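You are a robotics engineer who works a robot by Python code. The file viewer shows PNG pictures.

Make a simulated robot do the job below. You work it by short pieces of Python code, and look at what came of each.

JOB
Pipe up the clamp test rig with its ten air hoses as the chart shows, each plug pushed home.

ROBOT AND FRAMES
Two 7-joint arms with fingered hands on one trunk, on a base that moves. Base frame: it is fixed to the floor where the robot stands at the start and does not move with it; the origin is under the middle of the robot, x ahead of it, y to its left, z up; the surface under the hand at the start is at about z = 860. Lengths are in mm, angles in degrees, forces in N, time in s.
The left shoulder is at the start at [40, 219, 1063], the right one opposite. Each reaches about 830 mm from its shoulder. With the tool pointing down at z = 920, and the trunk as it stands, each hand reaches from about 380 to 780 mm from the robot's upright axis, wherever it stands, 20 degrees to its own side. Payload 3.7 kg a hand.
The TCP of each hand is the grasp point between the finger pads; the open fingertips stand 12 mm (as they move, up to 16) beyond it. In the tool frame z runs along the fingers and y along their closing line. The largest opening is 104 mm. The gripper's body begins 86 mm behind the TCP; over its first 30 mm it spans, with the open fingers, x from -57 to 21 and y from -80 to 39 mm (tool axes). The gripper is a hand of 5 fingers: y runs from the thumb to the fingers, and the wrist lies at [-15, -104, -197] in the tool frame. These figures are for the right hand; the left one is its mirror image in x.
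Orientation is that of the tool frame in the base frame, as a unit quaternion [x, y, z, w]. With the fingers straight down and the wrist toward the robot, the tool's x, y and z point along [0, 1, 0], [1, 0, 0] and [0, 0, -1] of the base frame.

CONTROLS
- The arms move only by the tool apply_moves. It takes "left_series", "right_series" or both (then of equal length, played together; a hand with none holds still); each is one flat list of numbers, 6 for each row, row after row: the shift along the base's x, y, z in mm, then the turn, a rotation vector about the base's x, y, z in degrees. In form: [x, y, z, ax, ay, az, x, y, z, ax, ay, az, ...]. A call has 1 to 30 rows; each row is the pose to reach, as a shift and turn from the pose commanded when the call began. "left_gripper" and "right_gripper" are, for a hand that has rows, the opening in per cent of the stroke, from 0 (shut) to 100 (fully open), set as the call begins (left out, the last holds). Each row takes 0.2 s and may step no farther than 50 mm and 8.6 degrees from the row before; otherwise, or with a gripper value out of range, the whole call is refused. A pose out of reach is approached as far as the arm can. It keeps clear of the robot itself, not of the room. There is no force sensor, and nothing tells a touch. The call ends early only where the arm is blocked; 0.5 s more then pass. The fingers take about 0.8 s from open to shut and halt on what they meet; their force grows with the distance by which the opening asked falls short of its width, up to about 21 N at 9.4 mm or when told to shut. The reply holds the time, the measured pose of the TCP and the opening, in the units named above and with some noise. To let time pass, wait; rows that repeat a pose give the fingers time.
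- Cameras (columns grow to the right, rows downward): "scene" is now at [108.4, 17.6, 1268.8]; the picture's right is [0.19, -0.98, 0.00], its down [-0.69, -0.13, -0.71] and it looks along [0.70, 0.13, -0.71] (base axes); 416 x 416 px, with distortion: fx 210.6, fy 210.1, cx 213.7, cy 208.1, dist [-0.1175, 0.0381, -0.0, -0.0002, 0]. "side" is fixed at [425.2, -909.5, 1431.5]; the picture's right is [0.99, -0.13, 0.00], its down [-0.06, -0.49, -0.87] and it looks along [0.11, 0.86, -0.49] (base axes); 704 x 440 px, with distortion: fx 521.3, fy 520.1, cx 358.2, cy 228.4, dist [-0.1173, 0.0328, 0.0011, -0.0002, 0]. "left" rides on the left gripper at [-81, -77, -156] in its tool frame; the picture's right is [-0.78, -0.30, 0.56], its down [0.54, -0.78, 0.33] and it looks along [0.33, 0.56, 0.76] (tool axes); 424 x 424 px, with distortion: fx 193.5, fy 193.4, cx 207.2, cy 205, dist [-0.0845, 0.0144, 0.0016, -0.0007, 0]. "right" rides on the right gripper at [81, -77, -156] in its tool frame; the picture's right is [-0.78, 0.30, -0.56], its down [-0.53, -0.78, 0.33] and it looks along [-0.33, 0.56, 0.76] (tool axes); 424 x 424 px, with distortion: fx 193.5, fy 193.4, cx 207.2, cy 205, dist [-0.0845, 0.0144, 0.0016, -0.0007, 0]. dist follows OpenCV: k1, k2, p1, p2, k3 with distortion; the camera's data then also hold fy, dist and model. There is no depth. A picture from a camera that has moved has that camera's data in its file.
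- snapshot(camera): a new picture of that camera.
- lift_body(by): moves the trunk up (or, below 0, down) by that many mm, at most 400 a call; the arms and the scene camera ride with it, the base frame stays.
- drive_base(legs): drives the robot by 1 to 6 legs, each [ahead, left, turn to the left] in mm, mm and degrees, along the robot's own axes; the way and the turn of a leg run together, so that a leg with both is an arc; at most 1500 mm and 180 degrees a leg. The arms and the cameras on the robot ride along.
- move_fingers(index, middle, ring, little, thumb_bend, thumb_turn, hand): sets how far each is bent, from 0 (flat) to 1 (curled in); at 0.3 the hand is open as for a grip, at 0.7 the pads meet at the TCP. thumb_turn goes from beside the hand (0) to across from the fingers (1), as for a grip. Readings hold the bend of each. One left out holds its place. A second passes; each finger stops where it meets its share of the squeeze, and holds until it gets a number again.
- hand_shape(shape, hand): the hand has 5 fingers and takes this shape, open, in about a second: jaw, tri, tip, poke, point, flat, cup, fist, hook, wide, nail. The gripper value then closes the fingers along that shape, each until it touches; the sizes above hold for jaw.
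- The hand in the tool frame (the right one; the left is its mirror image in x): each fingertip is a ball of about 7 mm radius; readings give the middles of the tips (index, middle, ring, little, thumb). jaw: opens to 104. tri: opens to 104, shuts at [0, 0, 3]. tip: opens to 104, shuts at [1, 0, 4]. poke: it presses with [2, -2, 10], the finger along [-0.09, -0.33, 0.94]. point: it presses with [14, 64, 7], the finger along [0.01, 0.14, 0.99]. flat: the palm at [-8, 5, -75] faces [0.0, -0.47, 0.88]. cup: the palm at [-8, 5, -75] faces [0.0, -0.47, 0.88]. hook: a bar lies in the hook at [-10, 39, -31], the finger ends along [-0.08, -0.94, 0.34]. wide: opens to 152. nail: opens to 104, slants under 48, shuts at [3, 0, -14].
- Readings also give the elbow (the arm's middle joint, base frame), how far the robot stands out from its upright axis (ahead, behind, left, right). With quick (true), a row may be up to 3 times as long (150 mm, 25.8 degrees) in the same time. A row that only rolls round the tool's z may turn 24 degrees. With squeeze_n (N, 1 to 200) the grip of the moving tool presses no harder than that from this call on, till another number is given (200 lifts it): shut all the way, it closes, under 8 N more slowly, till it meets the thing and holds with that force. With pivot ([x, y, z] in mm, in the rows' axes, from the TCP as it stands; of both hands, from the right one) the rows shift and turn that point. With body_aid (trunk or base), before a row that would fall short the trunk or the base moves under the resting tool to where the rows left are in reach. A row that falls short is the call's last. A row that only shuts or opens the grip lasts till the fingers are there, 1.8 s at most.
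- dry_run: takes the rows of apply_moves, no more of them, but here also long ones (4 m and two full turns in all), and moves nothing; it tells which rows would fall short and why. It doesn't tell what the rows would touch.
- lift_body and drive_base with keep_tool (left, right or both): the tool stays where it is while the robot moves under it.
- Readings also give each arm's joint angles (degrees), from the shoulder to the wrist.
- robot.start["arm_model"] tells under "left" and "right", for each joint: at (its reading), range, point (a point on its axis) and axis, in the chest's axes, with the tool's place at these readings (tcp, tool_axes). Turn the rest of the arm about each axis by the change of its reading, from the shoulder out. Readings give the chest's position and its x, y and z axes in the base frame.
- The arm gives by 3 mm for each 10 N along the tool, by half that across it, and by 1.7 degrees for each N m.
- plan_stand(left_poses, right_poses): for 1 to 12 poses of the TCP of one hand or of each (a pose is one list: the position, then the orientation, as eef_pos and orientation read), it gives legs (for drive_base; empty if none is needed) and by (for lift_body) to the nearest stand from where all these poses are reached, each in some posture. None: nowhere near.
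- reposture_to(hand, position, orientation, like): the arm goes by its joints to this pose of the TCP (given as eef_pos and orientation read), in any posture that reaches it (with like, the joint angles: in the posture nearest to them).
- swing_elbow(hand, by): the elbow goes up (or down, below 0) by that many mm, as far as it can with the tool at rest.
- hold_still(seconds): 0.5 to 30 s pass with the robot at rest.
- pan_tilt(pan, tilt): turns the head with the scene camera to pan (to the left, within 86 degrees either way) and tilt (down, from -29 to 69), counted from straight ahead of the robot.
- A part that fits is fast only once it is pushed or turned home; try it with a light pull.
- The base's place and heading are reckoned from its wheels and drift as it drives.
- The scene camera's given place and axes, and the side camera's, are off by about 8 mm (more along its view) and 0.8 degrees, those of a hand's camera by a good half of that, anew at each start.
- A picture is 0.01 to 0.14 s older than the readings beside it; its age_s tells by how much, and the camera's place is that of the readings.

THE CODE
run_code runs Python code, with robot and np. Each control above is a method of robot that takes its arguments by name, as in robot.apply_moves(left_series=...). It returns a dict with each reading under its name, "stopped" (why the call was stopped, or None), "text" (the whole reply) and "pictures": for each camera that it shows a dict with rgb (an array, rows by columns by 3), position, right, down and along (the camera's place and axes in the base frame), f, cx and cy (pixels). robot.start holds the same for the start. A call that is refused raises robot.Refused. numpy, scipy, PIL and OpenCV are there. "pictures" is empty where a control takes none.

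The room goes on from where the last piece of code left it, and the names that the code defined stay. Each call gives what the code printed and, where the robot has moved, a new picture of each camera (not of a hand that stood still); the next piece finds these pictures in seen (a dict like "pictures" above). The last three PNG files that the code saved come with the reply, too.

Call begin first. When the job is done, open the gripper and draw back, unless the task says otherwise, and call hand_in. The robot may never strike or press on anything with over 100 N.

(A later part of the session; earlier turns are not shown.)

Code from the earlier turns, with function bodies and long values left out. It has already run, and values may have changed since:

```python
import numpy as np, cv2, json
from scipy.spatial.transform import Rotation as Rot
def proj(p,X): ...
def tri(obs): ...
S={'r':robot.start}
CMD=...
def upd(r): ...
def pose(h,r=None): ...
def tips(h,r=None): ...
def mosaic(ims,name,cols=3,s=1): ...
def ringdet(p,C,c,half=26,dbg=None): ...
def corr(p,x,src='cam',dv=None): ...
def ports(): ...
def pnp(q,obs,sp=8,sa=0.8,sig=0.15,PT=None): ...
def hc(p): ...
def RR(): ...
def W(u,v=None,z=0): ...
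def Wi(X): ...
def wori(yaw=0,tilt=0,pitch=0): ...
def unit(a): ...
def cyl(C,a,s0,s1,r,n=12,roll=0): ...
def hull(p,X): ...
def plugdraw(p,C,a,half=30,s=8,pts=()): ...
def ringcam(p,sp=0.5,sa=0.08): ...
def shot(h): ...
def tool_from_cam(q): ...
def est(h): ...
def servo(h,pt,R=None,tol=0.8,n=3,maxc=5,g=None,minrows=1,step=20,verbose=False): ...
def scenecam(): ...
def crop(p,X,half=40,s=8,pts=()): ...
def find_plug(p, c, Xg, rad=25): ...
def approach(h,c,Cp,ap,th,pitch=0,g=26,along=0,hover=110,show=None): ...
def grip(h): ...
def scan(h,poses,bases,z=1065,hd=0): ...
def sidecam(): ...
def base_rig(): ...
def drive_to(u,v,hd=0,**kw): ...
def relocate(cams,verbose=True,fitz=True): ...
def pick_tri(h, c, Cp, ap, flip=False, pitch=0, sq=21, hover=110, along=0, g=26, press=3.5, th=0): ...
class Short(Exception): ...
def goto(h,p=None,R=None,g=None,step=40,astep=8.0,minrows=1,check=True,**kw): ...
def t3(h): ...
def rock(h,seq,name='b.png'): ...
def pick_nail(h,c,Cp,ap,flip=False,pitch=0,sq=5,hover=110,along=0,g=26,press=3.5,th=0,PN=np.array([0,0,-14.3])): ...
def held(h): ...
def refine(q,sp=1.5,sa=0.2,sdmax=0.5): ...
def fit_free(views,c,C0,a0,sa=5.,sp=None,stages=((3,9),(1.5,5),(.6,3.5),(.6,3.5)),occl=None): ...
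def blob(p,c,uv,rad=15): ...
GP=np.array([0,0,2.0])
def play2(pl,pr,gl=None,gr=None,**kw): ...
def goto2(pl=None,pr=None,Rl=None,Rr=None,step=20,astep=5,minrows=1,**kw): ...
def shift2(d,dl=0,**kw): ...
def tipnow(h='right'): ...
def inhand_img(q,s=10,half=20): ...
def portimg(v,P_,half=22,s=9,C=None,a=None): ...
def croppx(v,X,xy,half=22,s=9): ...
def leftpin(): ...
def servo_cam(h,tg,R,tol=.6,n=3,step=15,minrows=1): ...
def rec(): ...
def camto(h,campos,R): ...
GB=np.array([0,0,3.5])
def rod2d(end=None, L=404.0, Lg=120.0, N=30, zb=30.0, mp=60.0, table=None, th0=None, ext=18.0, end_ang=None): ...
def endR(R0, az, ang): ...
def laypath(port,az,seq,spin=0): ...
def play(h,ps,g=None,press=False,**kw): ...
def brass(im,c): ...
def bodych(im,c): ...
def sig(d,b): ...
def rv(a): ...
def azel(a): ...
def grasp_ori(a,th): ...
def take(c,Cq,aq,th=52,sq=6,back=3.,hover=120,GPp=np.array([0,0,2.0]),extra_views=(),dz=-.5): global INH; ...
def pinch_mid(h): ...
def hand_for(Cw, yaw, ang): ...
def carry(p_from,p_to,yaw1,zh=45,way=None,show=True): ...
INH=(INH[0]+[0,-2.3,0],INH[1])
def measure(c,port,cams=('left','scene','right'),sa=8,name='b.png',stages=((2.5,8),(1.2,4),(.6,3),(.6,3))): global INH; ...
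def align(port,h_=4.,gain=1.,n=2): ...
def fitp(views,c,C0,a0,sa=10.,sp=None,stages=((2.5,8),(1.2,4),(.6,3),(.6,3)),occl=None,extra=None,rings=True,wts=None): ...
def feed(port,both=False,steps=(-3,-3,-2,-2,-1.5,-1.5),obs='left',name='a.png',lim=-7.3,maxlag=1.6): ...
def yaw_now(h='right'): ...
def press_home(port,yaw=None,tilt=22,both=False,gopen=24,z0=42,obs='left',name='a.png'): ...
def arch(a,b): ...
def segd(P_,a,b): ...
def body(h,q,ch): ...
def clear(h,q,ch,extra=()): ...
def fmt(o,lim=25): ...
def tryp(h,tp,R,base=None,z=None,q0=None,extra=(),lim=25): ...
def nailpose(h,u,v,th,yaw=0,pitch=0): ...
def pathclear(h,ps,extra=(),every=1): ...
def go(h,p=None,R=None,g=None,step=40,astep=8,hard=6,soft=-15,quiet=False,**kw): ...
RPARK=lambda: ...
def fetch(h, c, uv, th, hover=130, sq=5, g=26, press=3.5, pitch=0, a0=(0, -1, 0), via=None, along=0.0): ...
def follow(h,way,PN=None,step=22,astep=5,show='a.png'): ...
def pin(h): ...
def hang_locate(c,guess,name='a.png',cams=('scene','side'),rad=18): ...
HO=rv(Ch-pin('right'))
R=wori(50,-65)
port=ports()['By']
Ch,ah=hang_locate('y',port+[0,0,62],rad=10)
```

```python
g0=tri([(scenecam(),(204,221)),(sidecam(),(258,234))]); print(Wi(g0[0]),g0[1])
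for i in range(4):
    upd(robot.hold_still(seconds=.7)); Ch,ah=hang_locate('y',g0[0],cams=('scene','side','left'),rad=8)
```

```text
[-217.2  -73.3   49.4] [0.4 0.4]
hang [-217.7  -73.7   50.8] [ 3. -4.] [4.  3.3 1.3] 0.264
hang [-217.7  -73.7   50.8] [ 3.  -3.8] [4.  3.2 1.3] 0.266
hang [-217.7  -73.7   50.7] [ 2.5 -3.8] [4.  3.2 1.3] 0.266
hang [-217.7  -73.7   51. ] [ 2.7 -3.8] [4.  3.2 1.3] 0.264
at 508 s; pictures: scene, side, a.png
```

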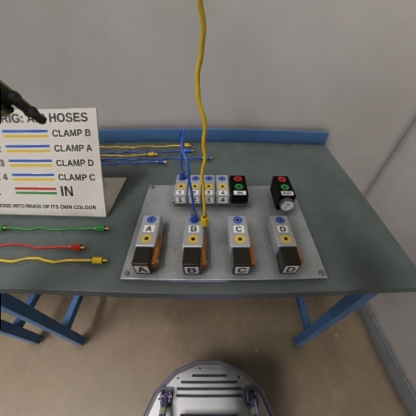

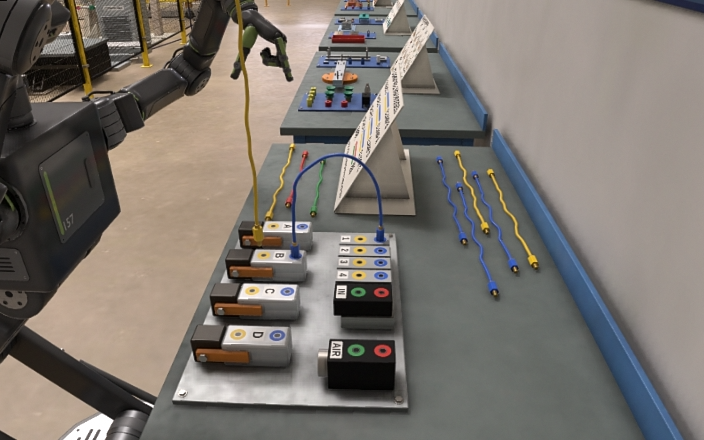

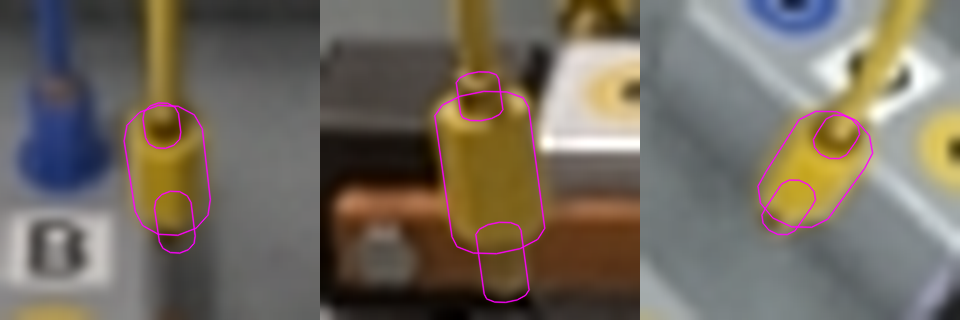

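```python
OTH={'left':'right','right':'left'}
def getcam(k): return {'right':lambda:ringcam(shot('right')),'left':lambda:ringcam(shot('left')),'scene':lambda:refine(scenecam()),'side':lambda:refine(sidecam())}[k]()
def zoom(v,X,mm=26):
    # half-width in px and scale so that about +-mm fills 240 px
    d=(X-v['position'])@v['along']; hp=int(np.clip(round(mm*v['f']/d),10,30)); return hp,120/hp
def pd(v,C,a,mm=26,size=240):
    hp,s=zoom(v,C,mm); im=plugdraw(v,C,a,hp,s*size/240); return cv2.resize(im,(size,size))
def measure(h,c,port,cams,sa=8,name='b.png',sp=4.,stages=((2.5,8),(1.2,4),(.6,3),(.6,3))):
    global INH
    q=getcam(h); t,R=tool_from_cam(q); C=t+R.apply(INH[0]); a=R.apply(INH[1]); T=t+R.apply(q['tips'])
    vs=[q if k==h else getcam(k) for k in cams]; occ=[]
    for v in vs:
        o=[]
        for k,dirn in((0,[0,.6,-.8]),(4,[0,-.42,-.9])):
            if np.linalg.norm(T[k]-v['position'])<np.linalg.norm(C-v['position'])+6: o.append(cyl(T[k],R.apply(dirn),-8,35,9,8))
        occ.append(o)
    C1,a1,e=fitp(vs,c,C,a,sa=sa,sp=np.array([sp]*3),occl=occ,stages=stages)
    INH=(R.inv().apply(C1-t),R.inv().apply(a1))
    print('meas tip-port',rv(C1+24*a1-port),'lean',rv(a1)[:2]*57.3,'moved',rv(C1-C),'INH',INH[0],'e',round(e,3),[(v.get('fit') or [0])[0] for v in vs])
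    if name: mosaic([pd(v,C1,a1,size=330) for v in vs],name,len(vs))
    return C1,a1
def take_hang(h,c,Ch,ah,R,sq=7,cams=('scene','side')):
    global INH
    s=1 if h=='right' else -1; out=R.apply([-s,0,-.3]); out[2]=0; out=unit(out)
    go(h,Ch+out*75+[0,0,35],R,g=30); go(h,Ch+out*28+[0,0,3],R,step=20)
    q=getcam(h); Ch,ah,e=fitp([q]+[getcam(k) for k in cams],c,Ch,ah,sa=4,sp=np.array([4,4,1.])); print('plug',Wi(Ch),rv(ah)[:2]*57.3,round(e,3))
    S['off'][h]=np.clip(CMD[h][0]-tool_from_cam(q)[0],-4,4); ims=[pd(q,Ch,ah)]
    q,e=servo_cam(h,Ch+[0,0,2]-R.apply(GP),R,tol=.7,step=10)
    C2,a2,e=fitp([q],c,Ch,ah,sa=1,sp=np.array([3,3,.1]),stages=((1.2,4),(.6,3))); ims.append(pd(q,C2,a2)); t,Rm=tool_from_cam(q); d=C2+[0,0,2]-Rm.apply(GP)-t; print('resid',Rm.inv().apply(d))
    if 1.0<np.linalg.norm(d)<5: goto(h,CMD[h][0]+d); q=getcam(h); t,Rm=tool_from_cam(q)
    goto(h,g=0,minrows=5,squeeze_n=sq); print(t3(h))
    INH=(Rm.inv().apply(C2-t),Rm.inv().apply(a2)); INH[0][1]=pinch_mid(h)[1]
    q=getcam(h); ims.append(inhand_img(q,5,24)); mosaic(ims,'a.png',3)
def align(h,port,h_=4.,gain=1.,n=3,both=False,slack=0.):
    q=getcam(h); t,R=tool_from_cam(q); a=R.apply(INH[1])
    rvv=np.cross(a,[0,0,-1.]); dR=Rot.from_rotvec(rvv/max(1e-9,np.linalg.norm(rvv))*np.arcsin(np.linalg.norm(rvv))*gain)
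    Rc=dR*CMD[h][1]; Rm=dR*R; tg=port+[0,0,h_]-Rm.apply(INH[0]+24*INH[1])
    for i in range(n):
        d=(tg-t)*(1 if i==0 else .7)
        if both:
            o=OTH[h]; P={h:CMD[h][0]+d,o:CMD[o][0]+d+[0,0,-slack*(i==0)]}
            goto2(P['left'],P['right'],**{'Rl' if h=='left' else 'Rr':Rc},step=10)
        else: goto(h,CMD[h][0]+d,Rc,step=10)
        q=getcam(h); t,R=tool_from_cam(q)
        if np.linalg.norm((tg-t)[:2])<.55 and abs((tg-t)[2])<1: break
    return tg-t
def feed(h,port,obs,both=False,steps=(-3,-3,-2,-2,-1.5,-1.5,-1.5),name='a.png',lim=-9,maxlag=2.):
    ims=[]; q=getcam(h); t,R=tool_from_cam(q); off=CMD[h][0]-t; tp=t+R.apply(INH[0]+24*INH[1]); log=[]
    for dz in steps:
        e=np.clip((port-tp)*[1,1,0]*.6,-1,1)+[0,0,dz]
        if both: shift2(e)
        else: goto(h,CMD[h][0]+e,press=True)
        q=getcam(h); t,R=tool_from_cam(q); tp=t+R.apply(INH[0]+24*INH[1]); lag=(t+off-CMD[h][0])[2]
        T=tips(h); log.append(f"{rv(tp-port)} lag {lag:.1f} d {np.linalg.norm(T[0]-T[4]):.0f}")
        C,a=t+R.apply(INH[0]),R.apply(INH[1]); ims.append(np.vstack([pd(v,C,a,size=220) for v in [q]+[getcam(k) for k in obs]]))
        if lag>maxlag or (tp-port)[2]<lim: break
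    print('feed:',' | '.join(log))
    if name: ims=[ims[0],ims[len(ims)//2],ims[-1]]; mosaic(ims,name,len(ims))
    return tp-port,lag
def press_home(h,port,obs,yaw=None,tilt=22,both=False,gopen=24,z0=42,name='a.png',out=(22,8)):
    s=1 if h=='right' else -1; yaw=yaw_now(h) if yaw is None else yaw
    goto(h,CMD[h][0]+[0,0,1.5],g=gopen,minrows=4,press=True)
    R=wori(yaw,s*tilt); q,e=servo_cam(h,port+[0,0,z0]-R.apply(GB),R,step=10)
    view=lambda k:pd(getcam(k),port+[0,0,12],np.array([0,0,-1.]),size=260)
    ims=[view(obs)]
    t,Rm=tool_from_cam(q); off=CMD[h][0]-t
    goto(h,g=0,minrows=5,squeeze_n=8); log=[]
    for k in range(11):
        if both and k in(2,4): goto(OTH[h],CMD[OTH[h]][0]+[0,0,-2])
        goto(h,CMD[h][0]+[0,0,-3. if k<3 else -2.],press=True)
        if not S['ok']: break
        q=getcam(h); t,Rm=tool_from_cam(q); lag=(t+off-CMD[h][0])[2]; z=(t+Rm.apply(GB)-port)[2]; log.append((round(float(z),1),round(float(lag),1)))
        if (lag>9 and z<36.3) or lag>12 or z<31: break
    print('press',log,t3(h)); ims.append(view(obs))
    goto(h,CMD[h][0]+[0,0,log[-1][1] if S['ok'] else 1],minrows=2,press=True)
    goto(h,g=gopen,minrows=4)
    goto(h,CMD[h][0]+R.apply([-s*out[0],0,-out[1]])+[0,0,5],step=12)
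    ims+=[view(obs),view(h)]; mosaic(ims,name,4)
take_hang('left','y',Ch,ah,wori(15,-25))
print(align('left',port,14,.6,both=True))
measure('left','y',port,('left','scene','side'));
```

```text
plug [-216.1  -71.9   51.1] [ 3.3 -1.5] 0.269
resid [ 1.8 -1.8 -0.6]
op 12.5 i [-1.  14.6  3.6] m [  8.1  -3.5 -56. ] t [ -0.6 -11.7   3.6]
[ 0.3 -0.7 -0.3]
meas tip-port [-2.   0.3 14.5] lean [-0.6  1.1] moved [-0.7 -0.7  0.2] INH [0.5 0.6 4.3] e 0.267 [8, 7, 15]
at 519 s; pictures: scene, right, left, side, a.png, b.png
```

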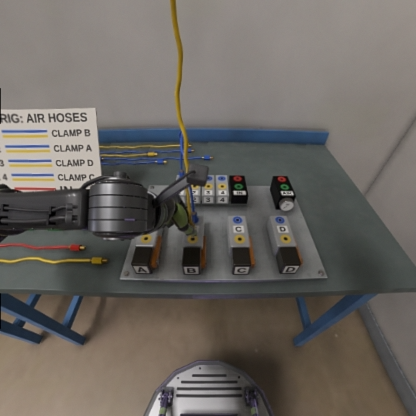

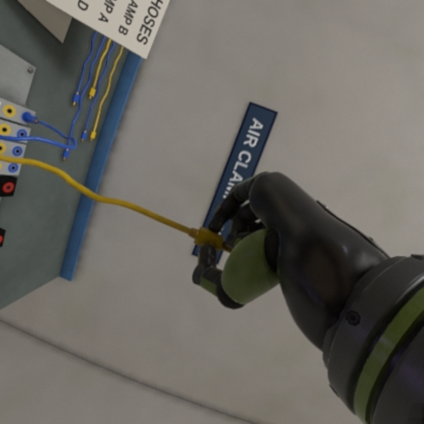

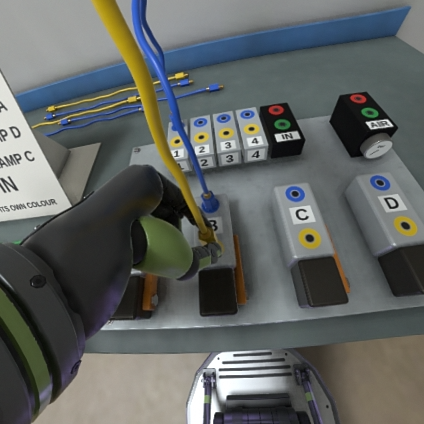

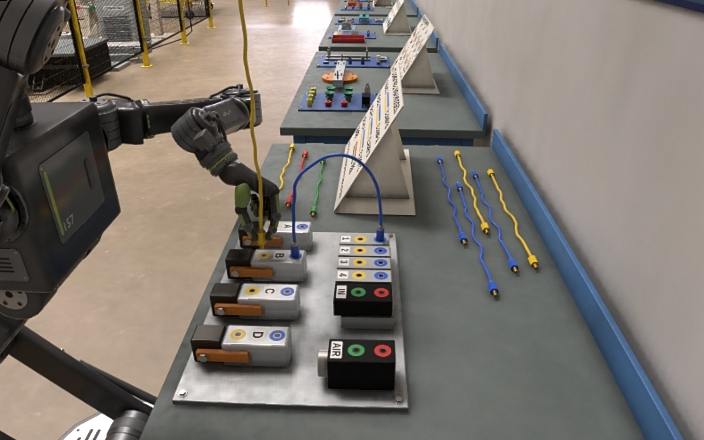

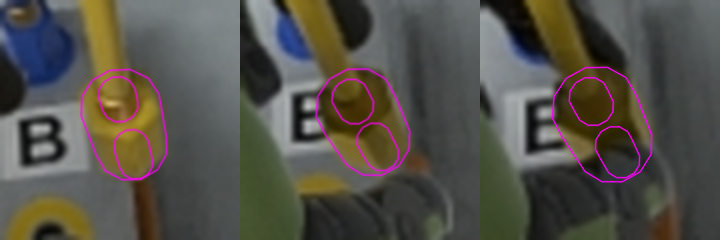

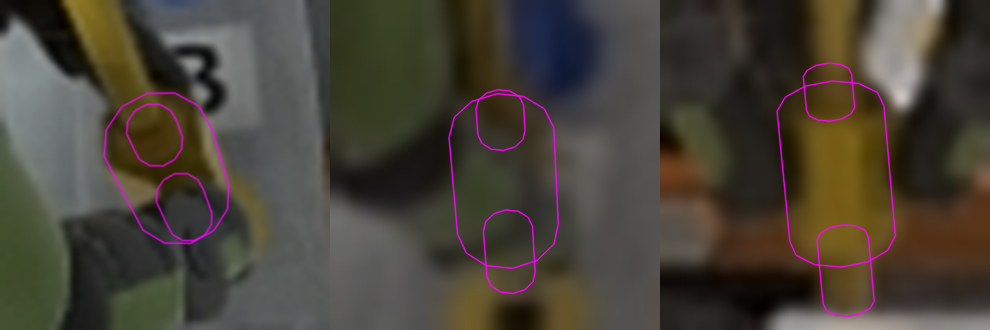

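```python
print(align('left',port,3,.5,both=True,slack=1))
feed('left',port,('side',),both=True)
```

```text
[0.3 0.4 0.2]
feed: [ 0.7 -0.1  0. ] lag -0.0 d 27 | [ 0.7 -0.  -2.4] lag 0.5 d 27 | [ 0.7 -0.1 -4. ] lag 1.0 d 27 | [ 0.6 -0.  -5.5] lag 1.4 d 27 | [ 0.3  0.3 -7.2] lag 1.2 d 27 | [-0.   0.2 -7.9] lag 2.0 d 27
at 524 s; pictures: scene, right, left, side, a.png
```

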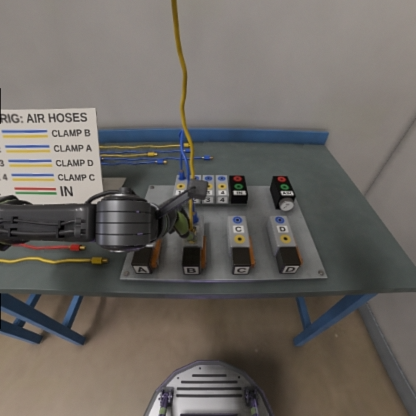

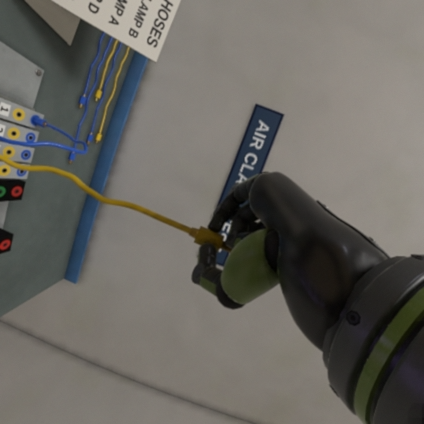

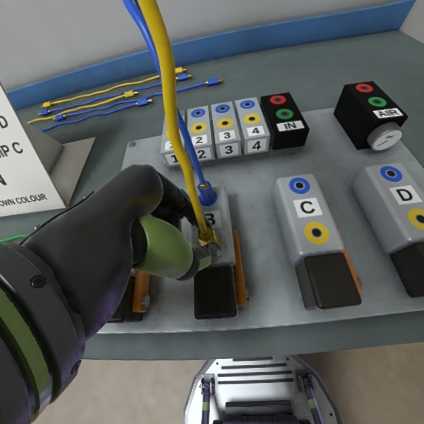

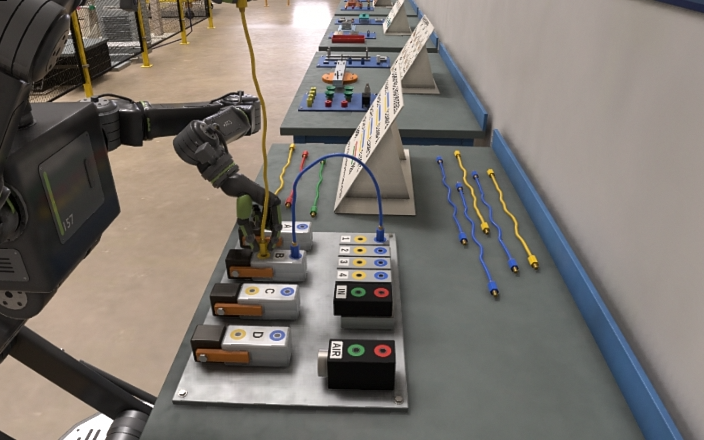

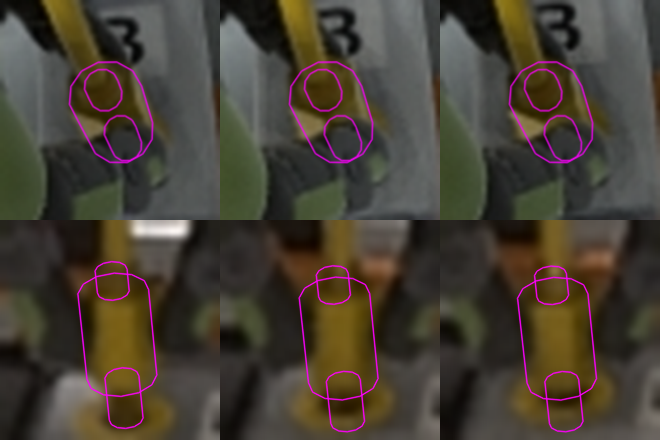

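```python
press_home('left',port,'side',both=True)
```

```text
press [(42.0, 2.8), (40.9, 4.7), (39.1, 6.0), (36.3, 5.2), (35.3, 6.2), (34.9, 7.7), (34.6, 9.4)] op 0.0 i [-0.7  8.1  5.1] m [  8.6  -2.2 -53.8] t [ -0.3 -10.2   4.2]
at 538 s; pictures: scene, right, left, side, a.png
```

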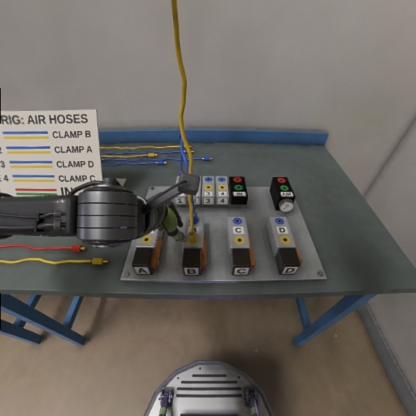

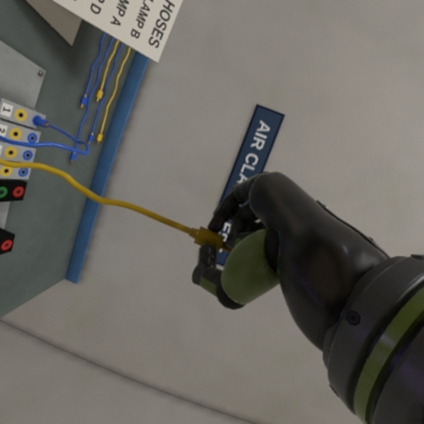

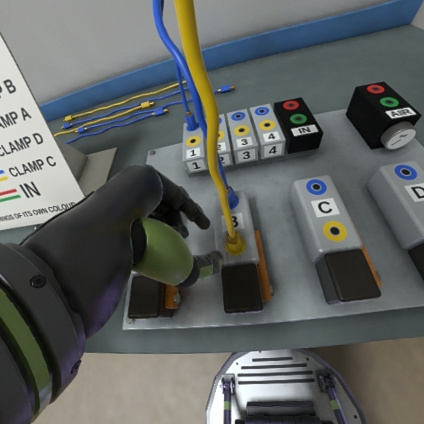

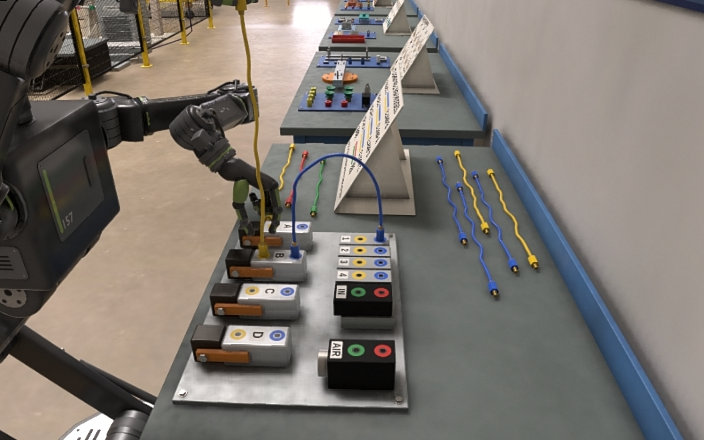

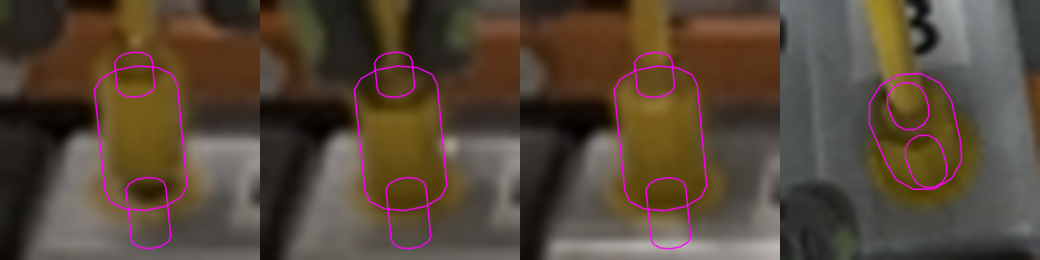

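```python
go('left',CMD['left'][0]+RR().apply([0,110,60])); go('left',W(-220,230,230),wori(-10,-25))
def lay_right(port,az,rend=348,zend=-8,yaw=None,tend=18,way=None):
    A=Wi(port); yaw1=az+90 if yaw is None else yaw; y0=yaw_now('right'); out=[]
    way=way or [(70,422,-58),(140,383,-48),(200,328,-36),(260,253,-22),(303,175,-8),(330,100,5),(rend-4,35,tend-3),(rend,zend,tend)]
    for k,(r_,z_,t_) in enumerate(way):
        out.append((A[0]+r_*np.cos(np.radians(az)),A[1]+r_*np.sin(np.radians(az)),A[2]+z_,y0+(yaw1-y0)*min(1,(k+1)/4),t_))
    return out
way=lay_right(port,-30)
follow('right',way[:2],show=None)
drive_to(-540,-110,keep_tool='right'); print(t3('right'),Wi(pin('right')))
relocate([scenecam(),hc(shot('left'))])
follow('right',way[2:])
```

```text
27.5 27.5 
base [-541.  -106.7   -0.3]
op 12.1 i [  3.3  12.8 -14.1] m [ -8.9  -3.6 -53.1] t [  3.2 -14.7 -14.5] [ -96.8 -115.5  369.6]
relocate [11, 11] [-0.3  0.8  0.2  0.1] 6.0
relocate [11, 11] [ 0. -0.  0. -0.] 6.2
26.6 26.6 26.6 26.6 26.6 25.8
at 555 s; pictures: scene, right, left, side, a.png
```

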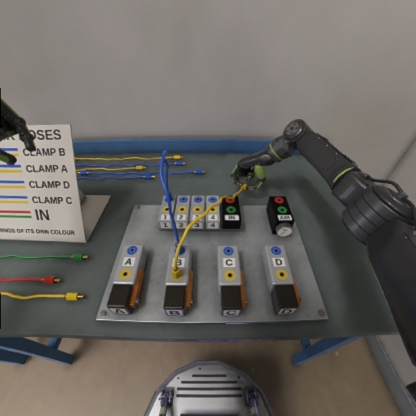

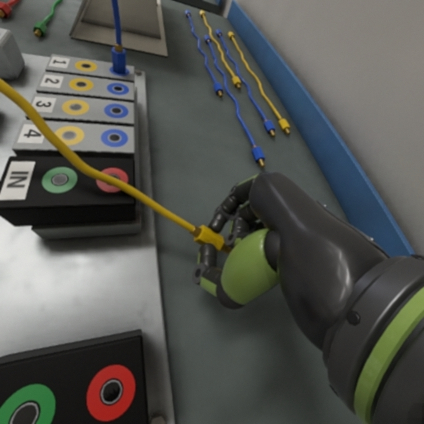

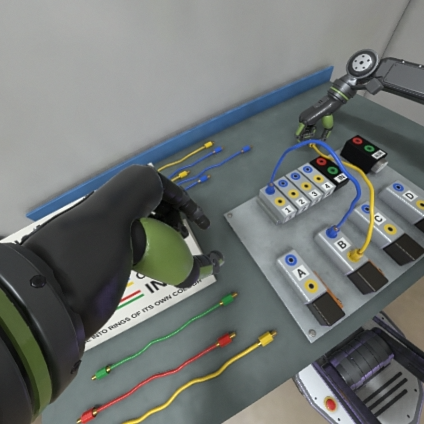

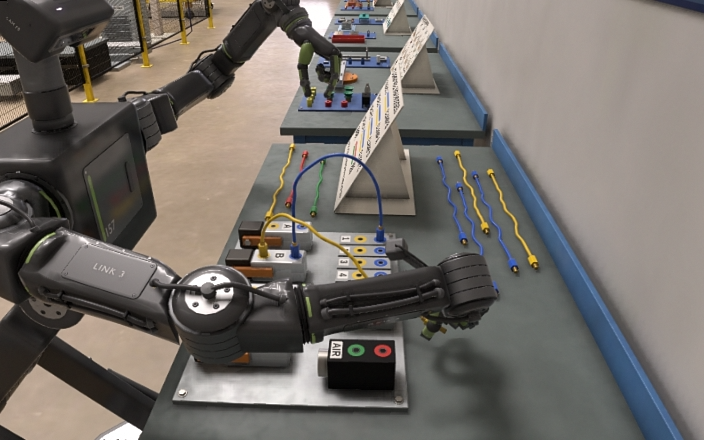

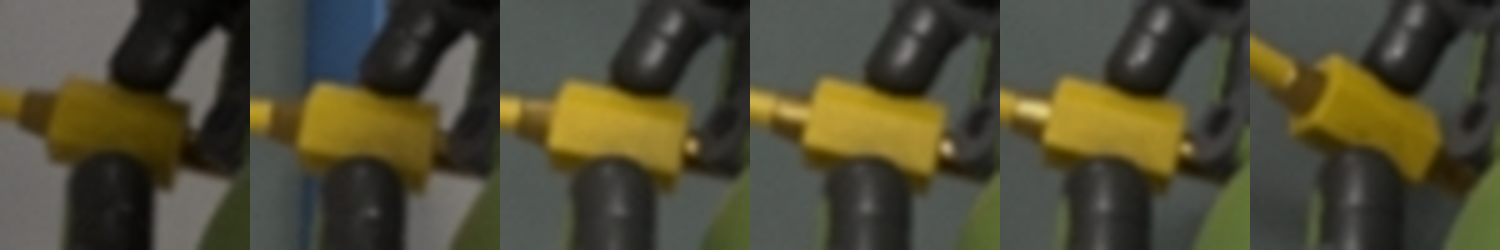

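```python
def release_up(h,dz=110,g=36):
    goto(h,g=g,minrows=5); goto(h,CMD[h][0]+[0,0,dz],step=25)
def rest_locate(c,guess,az,el=-30,cams=('right','scene','side'),rad=14,name='a.png'):
    vs=[getcam(k) for k in cams]
    X,e=tri([(v,blob(v,c,proj(v,guess)[0],rad*(2 if v['f']<200 else 1))) for v in vs])
    a0=RR().apply([np.cos(np.radians(az))*np.cos(np.radians(el)),np.sin(np.radians(az))*np.cos(np.radians(el)),np.sin(np.radians(el))])
    C,a,e2=fitp(vs,c,X,a0,sa=15); print('rest',Wi(C),azel(a),e,round(e2,3))
    if name: mosaic([pd(v,C,a,34,330) for v in vs],name,len(vs))
    return C,a,vs
release_up('right')
upd(robot.hand_shape(shape='tip',hand='right')); goto('right',g=28,minrows=3)
q=getcam('right'); go('right',*RPARK())
dv=getcam('side'); sv=getcam('scene')
mosaic([crop(v,W(90,-225,-40),45,5) for v in (q,sv,dv)],'b.png',3)
Cq,aq,vs=rest_locate('y',W(88,-224,-40),-30,cams=('scene','side'))
```

```text
rest [  95.1 -182.5  -88.6] (np.float64(-51.1), np.float64(-20.2)) [3.4 3.4] 0.338
at 563 s; pictures: scene, right, side, b.png, a.png
```

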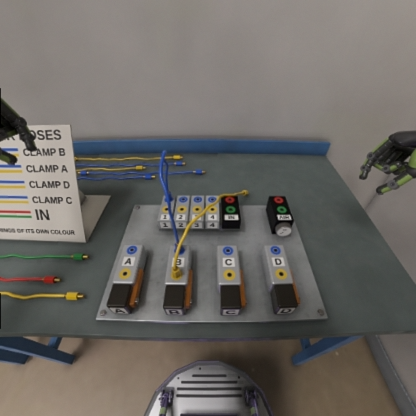

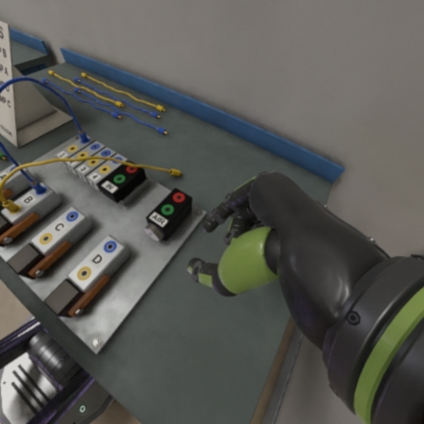

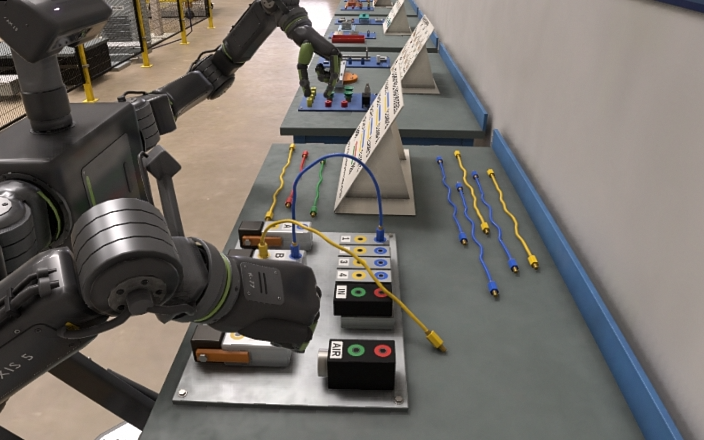

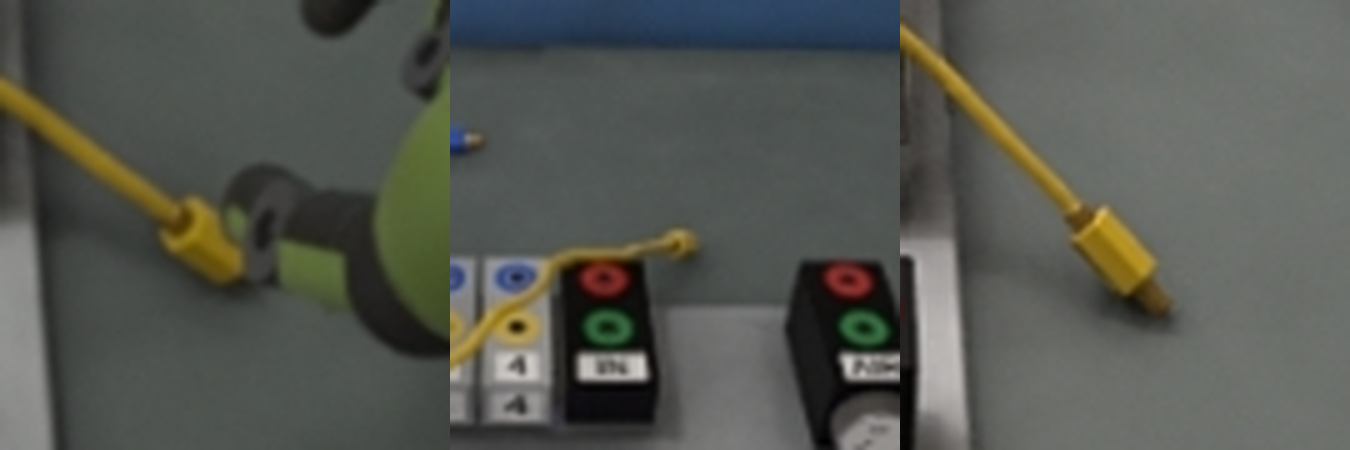

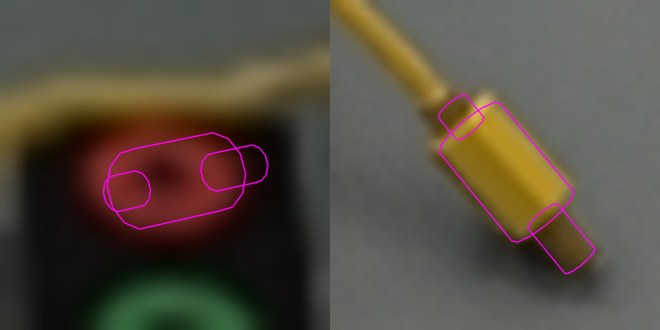

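```python
def bodych(im,c):
    im=im.astype(np.float32);R,G,B=im[...,0],im[...,1],im[...,2]; s=(R+G+B)/3+40
    if c=='y': v=((R+G)/2-B)*np.clip((R-G+10)/10,0,1)*np.clip(((G+3)/(R+3)-.58)/.12,0,1)
    elif c=='b': v=B-(R+G)/2
    elif c=='r': v=(R-np.maximum(G,B))*np.clip((.62-(G+3)/(R+3))/.1,0,1)*np.clip((22-(G-B))/12,0,1)
    else: v=G-R-np.clip(R-B,0,None)
    return v/np.sqrt(s)
def chroma(im,c): return bodych(im,c)*11
def brass(im,c):
    im=im.astype(np.float32);R,G,B=im[...,0],im[...,1],im[...,2]; s=(R+G+B)/3+20
    return np.clip(np.minimum(R,G*1.3)-B,0,None)/s*np.clip((R-G+8)/8,0,1)*np.clip(((G+3)/(R+3)-.52)/.1,0,1)*.85
Cq,aq,vs=rest_locate('y',W(80,-225,-45),-30,cams=('right','scene','side'),rad=9)
```

```text
rest [  86.7 -225.1  -49.2] (np.float64(-35.4), np.float64(-36.7)) [1.  1.2 1.1] 0.133
at 563 s; pictures: a.png
```

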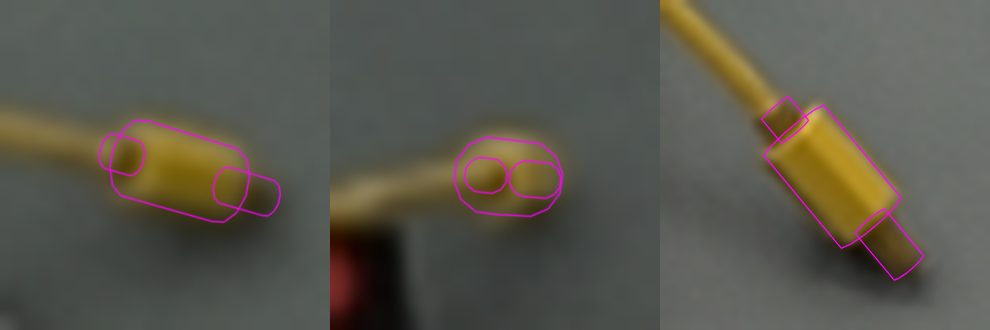

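```python
go('left',W(-40,115,150),wori(-45,0,22),g=15); go('left',W(5,115,55),wori(-45,0,22))
def take(c,Cq,aq,th=52,sq=6,back=3.,hover=120,extra_views=(),dz=-.3,via=None):
    global INH
    h='right'; R=grasp_ori(aq,th)
    if via is not None: go(h,via,R,g=28)
    go(h,Cq+[0,0,hover]+R.apply([0,0,-20]),R,g=28)
    go(h,Cq+[0,0,12]+R.apply([0,0,-22]),R,step=25)
    q=getcam(h); t,Rm=tool_from_cam(q); S['off'][h]=np.clip(CMD[h][0]-t,-4,4)
    C1,a1,e=fitp([q]+list(extra_views),c,Cq,aq,sa=3,sp=np.array([3,3,.5])); print('refit',C1-Cq,azel(a1),round(e,3),q.get('fit',[0])[0])
    ims=[pd(q,C1,a1)]
    if np.linalg.norm(C1-Cq)>6: mosaic(ims,'a.png'); raise Short('plug moved')
    R=grasp_ori(a1,th); tg=C1-back*a1-R.apply(GP)
    q,e=servo_cam(h,tg+[0,0,2.5],R,tol=.7); ims.append(pd(q,C1,a1))
    goto(h,tg+S['off'][h]+[0,0,dz]+e*.5,minrows=2); q=getcam(h); t,Rm=tool_from_cam(q); print('at',Rm.inv().apply(t-tg),'dz',(t-tg)[2].round(1))
    goto(h,g=0,minrows=5,squeeze_n=sq); print(t3(h))
    INH=(Rm.inv().apply(C1-t),Rm.inv().apply(a1)); INH[0][1]=pinch_mid(h)[1]
    goto(h,CMD[h][0]+[0,0,20],step=10); print(t3(h)); q=getcam(h); ims.append(inhand_img(q,5,24))
    return ims
def carry(p_from,p_to,yaw1,zh=45,way=None,soft=-15):
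    t,R=pose('right'); C0=Wi(t+R.apply(INH[0])); A=Wi(p_from); B=Wi(p_to)
    y0=yaw_now(); ang0=np.degrees(np.arccos(R.apply(INH[1])[2]))
    r0=np.hypot(*(C0-A)[:2]); r1=np.hypot(*(B-A)[:2]); a0=np.arctan2((C0-A)[1],(C0-A)[0]); a1=np.arctan2((B-A)[1],(B-A)[0])
    way=way or [(.12,0,25,.15,0),(.35,.15,60,.38,.15),(.6,.45,zh+30,.62,.5),(.85,.8,zh+20,.85,.9),(1,1,zh,1,1)]
    ims=[]
    for fr,fa,z,fang,fy in way:
        r_=r0+(r1-r0)*fr; a_=a0+(a1-a0)*fa; Cw=W(A[0]+r_*np.cos(a_),A[1]+r_*np.sin(a_),z)
        tp,R=hand_for(Cw,y0+(yaw1-y0)*fy,ang0+(180-ang0)*fang); go('right',tp,R,step=25,astep=5,soft=soft)
        T=tips('right'); print(round(np.linalg.norm(T[0]-T[4]),1),end=' ')
        ims.append(inhand_img(hc(shot('right')),5,24))
        if not held('right'): print('LOST'); break
    return ims
ims=take('y',Cq,aq,th=49,extra_views=vs[2:])
P_=ports()
ims+=carry(P_['By'],P_['1y'],3,soft=-30,way=[(.12,0,25,.15,0),(.35,.1,60,.38,.2),(.65,.35,75,.62,.6),(.92,.7,60,.85,1),(1,1,45,1,1)])
mosaic(ims,'a.png',4)
measure('right','y',P_['1y'],('left','scene','right'));
```

```text
refit [-0.3 -0.3 -0. ] (np.float64(-34.5), np.float64(-35.0)) 0.129 5
at [-0.6 -0.4  1. ] dz -0.8
op 13.5 i [-0.3 14.6  3.3] m [ -8.2  -3.5 -57.2] t [ -0.2 -13.8   2.1]
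op 13.5 i [-0.3 14.6  3.3] m [ -7.3  -1.8 -59.5] t [ -0.2 -13.8   2.1]
28.4 27.6 27.8 28.0 26.7 meas tip-port [-0.1  1.1 20.4] lean [-0.3  3.8] moved [-0.2  0.9 -0.1] INH [-0.7  0.2  3.9] e 0.191 [0, 14, 0]
at 582 s; pictures: scene, right, left, side, a.png, b.png
```

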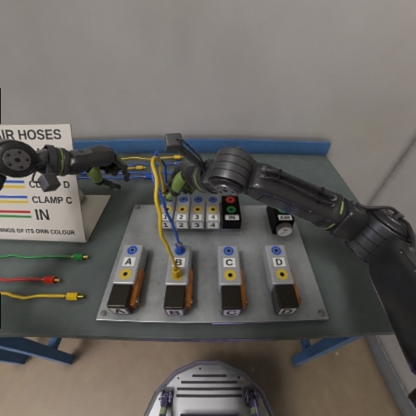

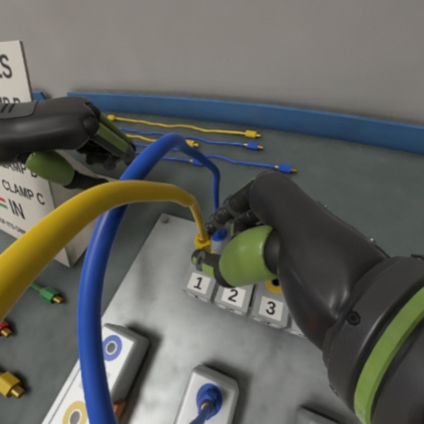

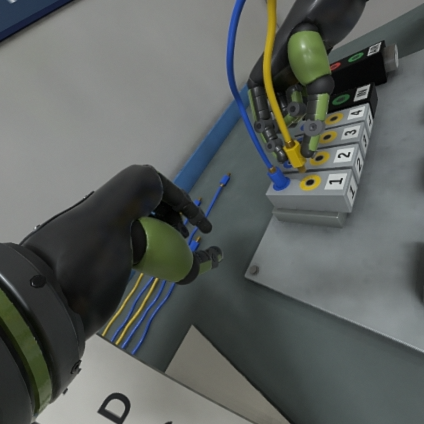

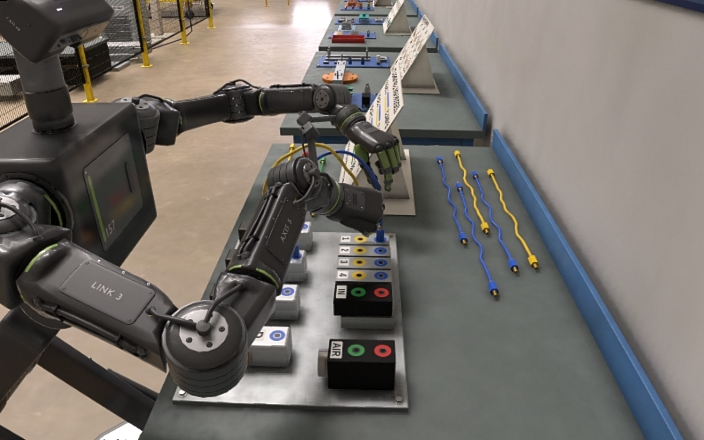

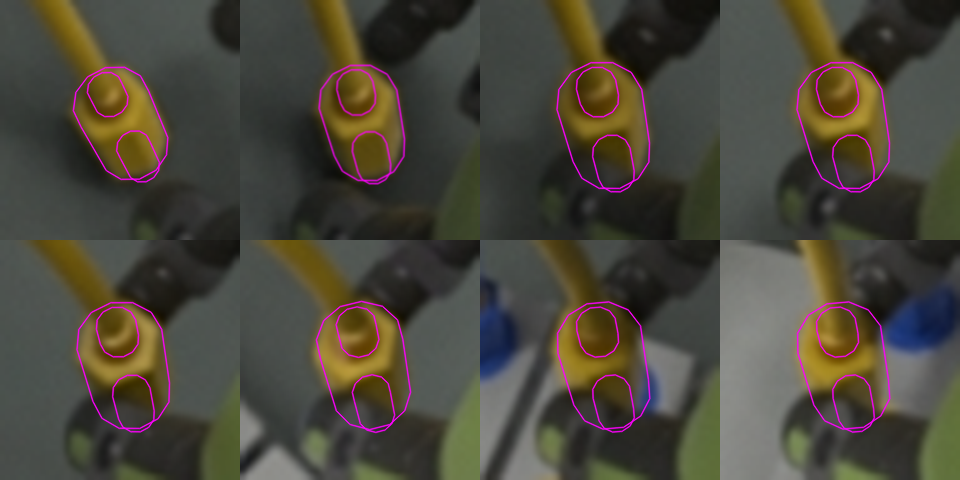

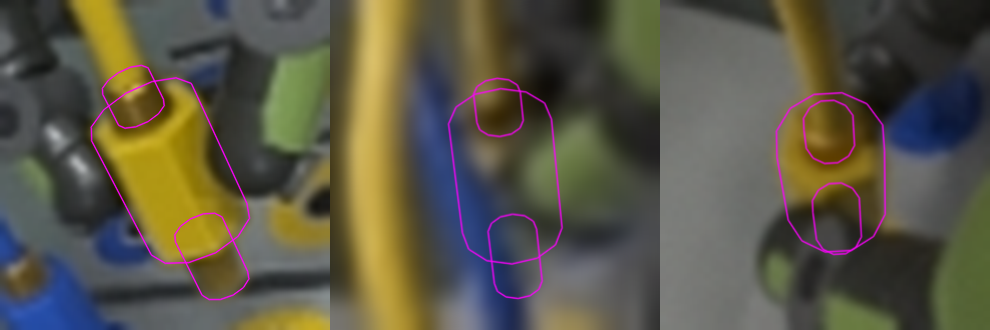

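```python
def getobs(p,ports_,sdmax=0.25,dmax=14):
    o={}
    for k,C in ports_.items():
        if k in FILLED: continue
        d=ringdet(p,C,k[-1],half=20 if dmax<8 else 26)
        if d and d['sd']<sdmax and np.linalg.norm(d['W']-C)<dmax and 11<d['r']<14: o[k]=d['uv']
    return o
FILLED={'Bb','1b','By'}
def ringcam(p,sp=0.5,sa=0.08):
    q=hc(p); o=getobs(q,ports(),.35,5)
    if len(o)>=1:
        x,e=pnp(q,o,sp,sa,0.1); q=corr(q,x); q['fit']=(len(o),x,e)
    return q
for h in('left','right'):
    q=hc(shot(h))
    for k,C in ports().items():
        d=ringdet(q,C,k[-1],half=20)
        if d: print(h,k,rv(d['W']-C),round(d['r'],1),round(d['sd'],2))
measure('right','y',P_['1y'],('left','right'));
```

```text
left 1b [ 3.7 -3.7  0. ] 15.1 3.79
left 1y [-0.6  0.7  0. ] 11.6 0.14
left 2y [-2.   1.5  0. ] 9.7 2.96
left 3y [4.4 2.9 0. ] 14.8 3.46
left 4y [-0.5  1.4  0. ] 12.1 0.34
left INg [-0.4  1.7  0. ] 12.9 0.57
left AIRr [-3.   2.4  0. ] 12.9 2.31
left AIRg [-0.3  2.7  0. ] 13.6 1.05
right 1b [-2.2 -3.9  0. ] 9.0 1.37
right 3y [2.  9.5 0. ] 12.2 5.15
right Bb [-0.6 -0.2  0. ] 12.9 2.19
meas tip-port [-0.   0.9 20.9] lean [0.2 3.4] moved [-0.1 -0.1  0.5] INH [-0.5  0.1  3.5] e 0.121 [2, 0]
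at 582 s; pictures: b.png
```

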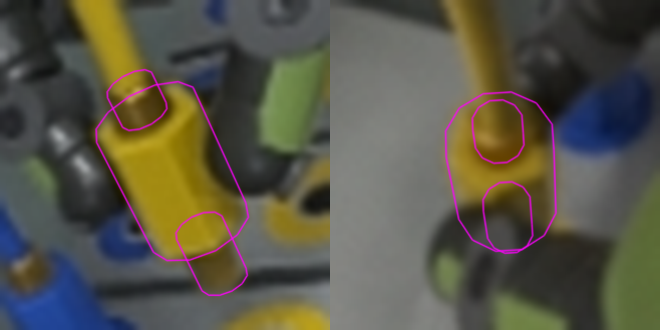

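```python
port=P_['1y']
print(align('right',port,7,.6)); measure('right','y',port,('left','right'),sa=3,sp=1.5)
print(align('right',port,3,.0))
feed('right',port,('left',))
```

```text
[-0.3 -0.7  0.5]
meas tip-port [-1.5  1.8  6.7] lean [-4.1  2.4] moved [0.1 0.7 0.1] INH [0.1 0.2 3.8] e 0.096 [0, 0]
[ 0.  -0.3  1. ]
feed: [-0.3 -0.1  0.5] lag 1.5 d 22 | [ 1.1 -0.5 -0.7] lag 3.3 d 22
at 587 s; pictures: scene, right, side, b.png, a.png
```

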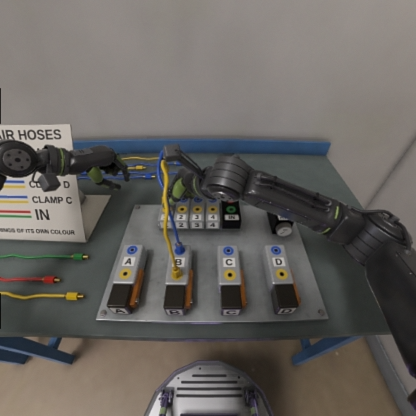

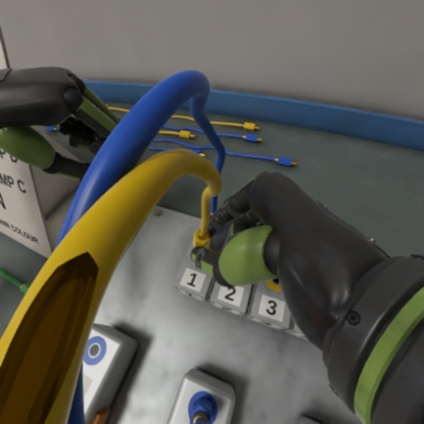

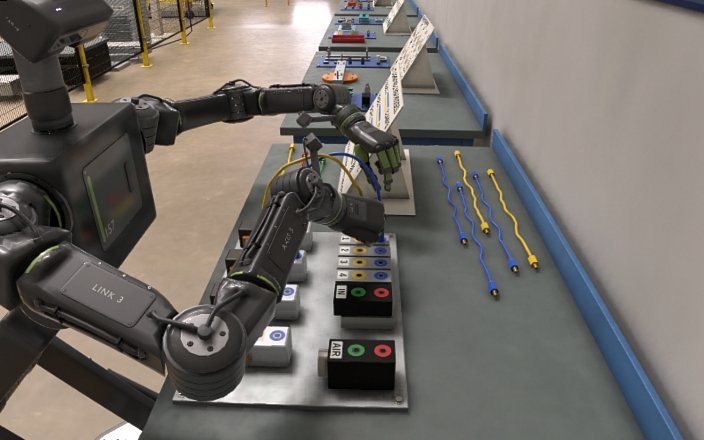

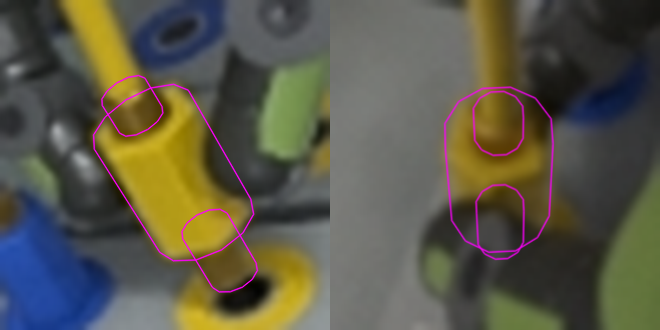

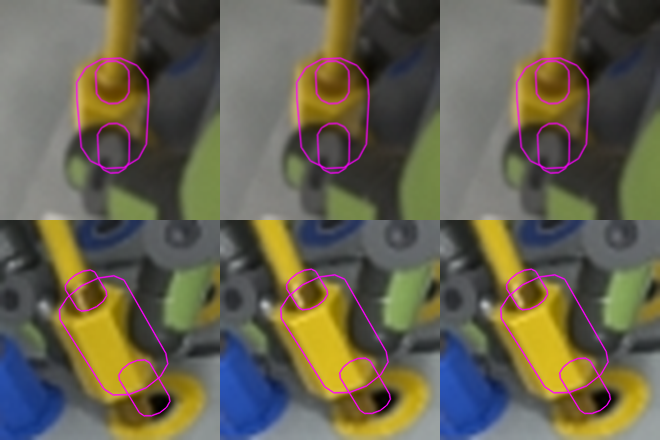

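```python
goto('right',CMD['right'][0]+[0,0,7],minrows=2,press=True); print(t3('right'))
measure('right','y',port,('left','right'),sa=8,sp=4);
```

```text
op 12.5 i [ 0.7 11.6  3.2] m [ -8.5  -3.9 -58.7] t [  0.8 -10.7   2.9]
meas tip-port [3.4 4.  3.1] lean [-0.9  7.7] moved [ 2.1  2.1 -0. ] INH [1.7 2.4 5.1] e 0.113 [0, 0]
at 588 s; pictures: scene, right, side, b.png
```

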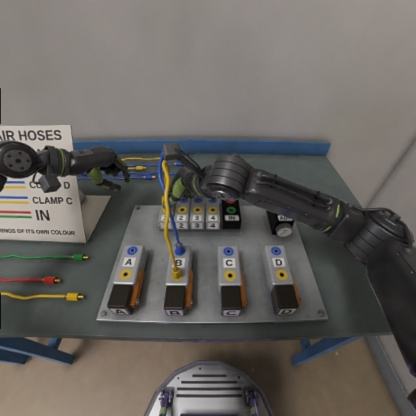

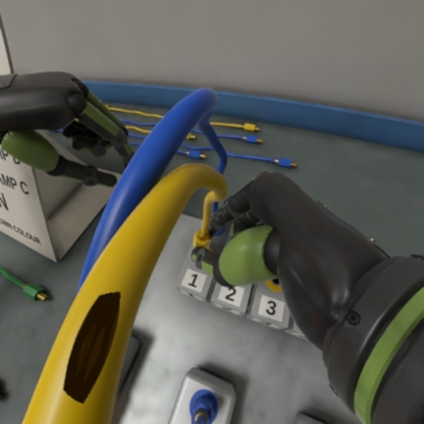

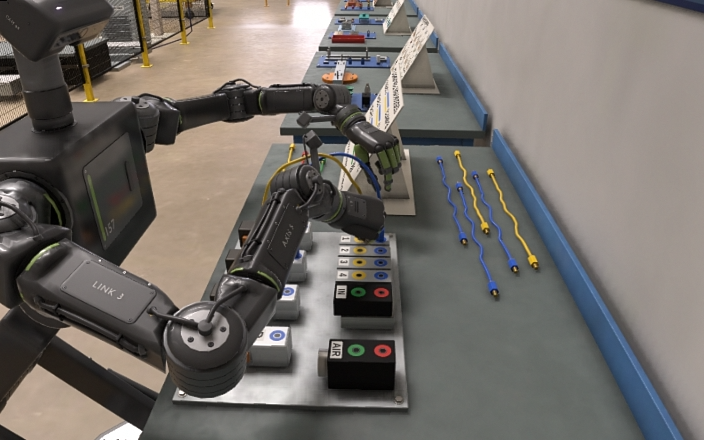

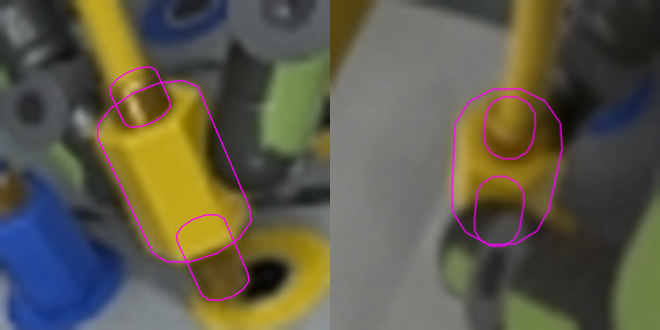

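```python
print(align('right',port,3,.5,n=2)); print(t3('right'))
C1,a1=measure('right','y',port,('left','right'),sa=5,sp=3)
e=C1+24*a1-port
if np.linalg.norm(e[:2])<2.2 and held('right'):
    goto('right',CMD['right'][0]-e*[1,1,0]); feed('right',port,('left',))
```

```text
[ 0.9  0.5 -0.1]
op 12.5 i [ 0.7 11.6  3.2] m [ -8.5  -3.9 -58.7] t [  0.8 -10.7   2.9]
meas tip-port [-16.6  21.7  36.6] lean [-19.   15.3] moved [-8.  17.5 31.3] INH [ 34.3  -4.8 -10.2] e 0.38 [0, 0]
at 590 s; pictures: scene, right, side, b.png
```

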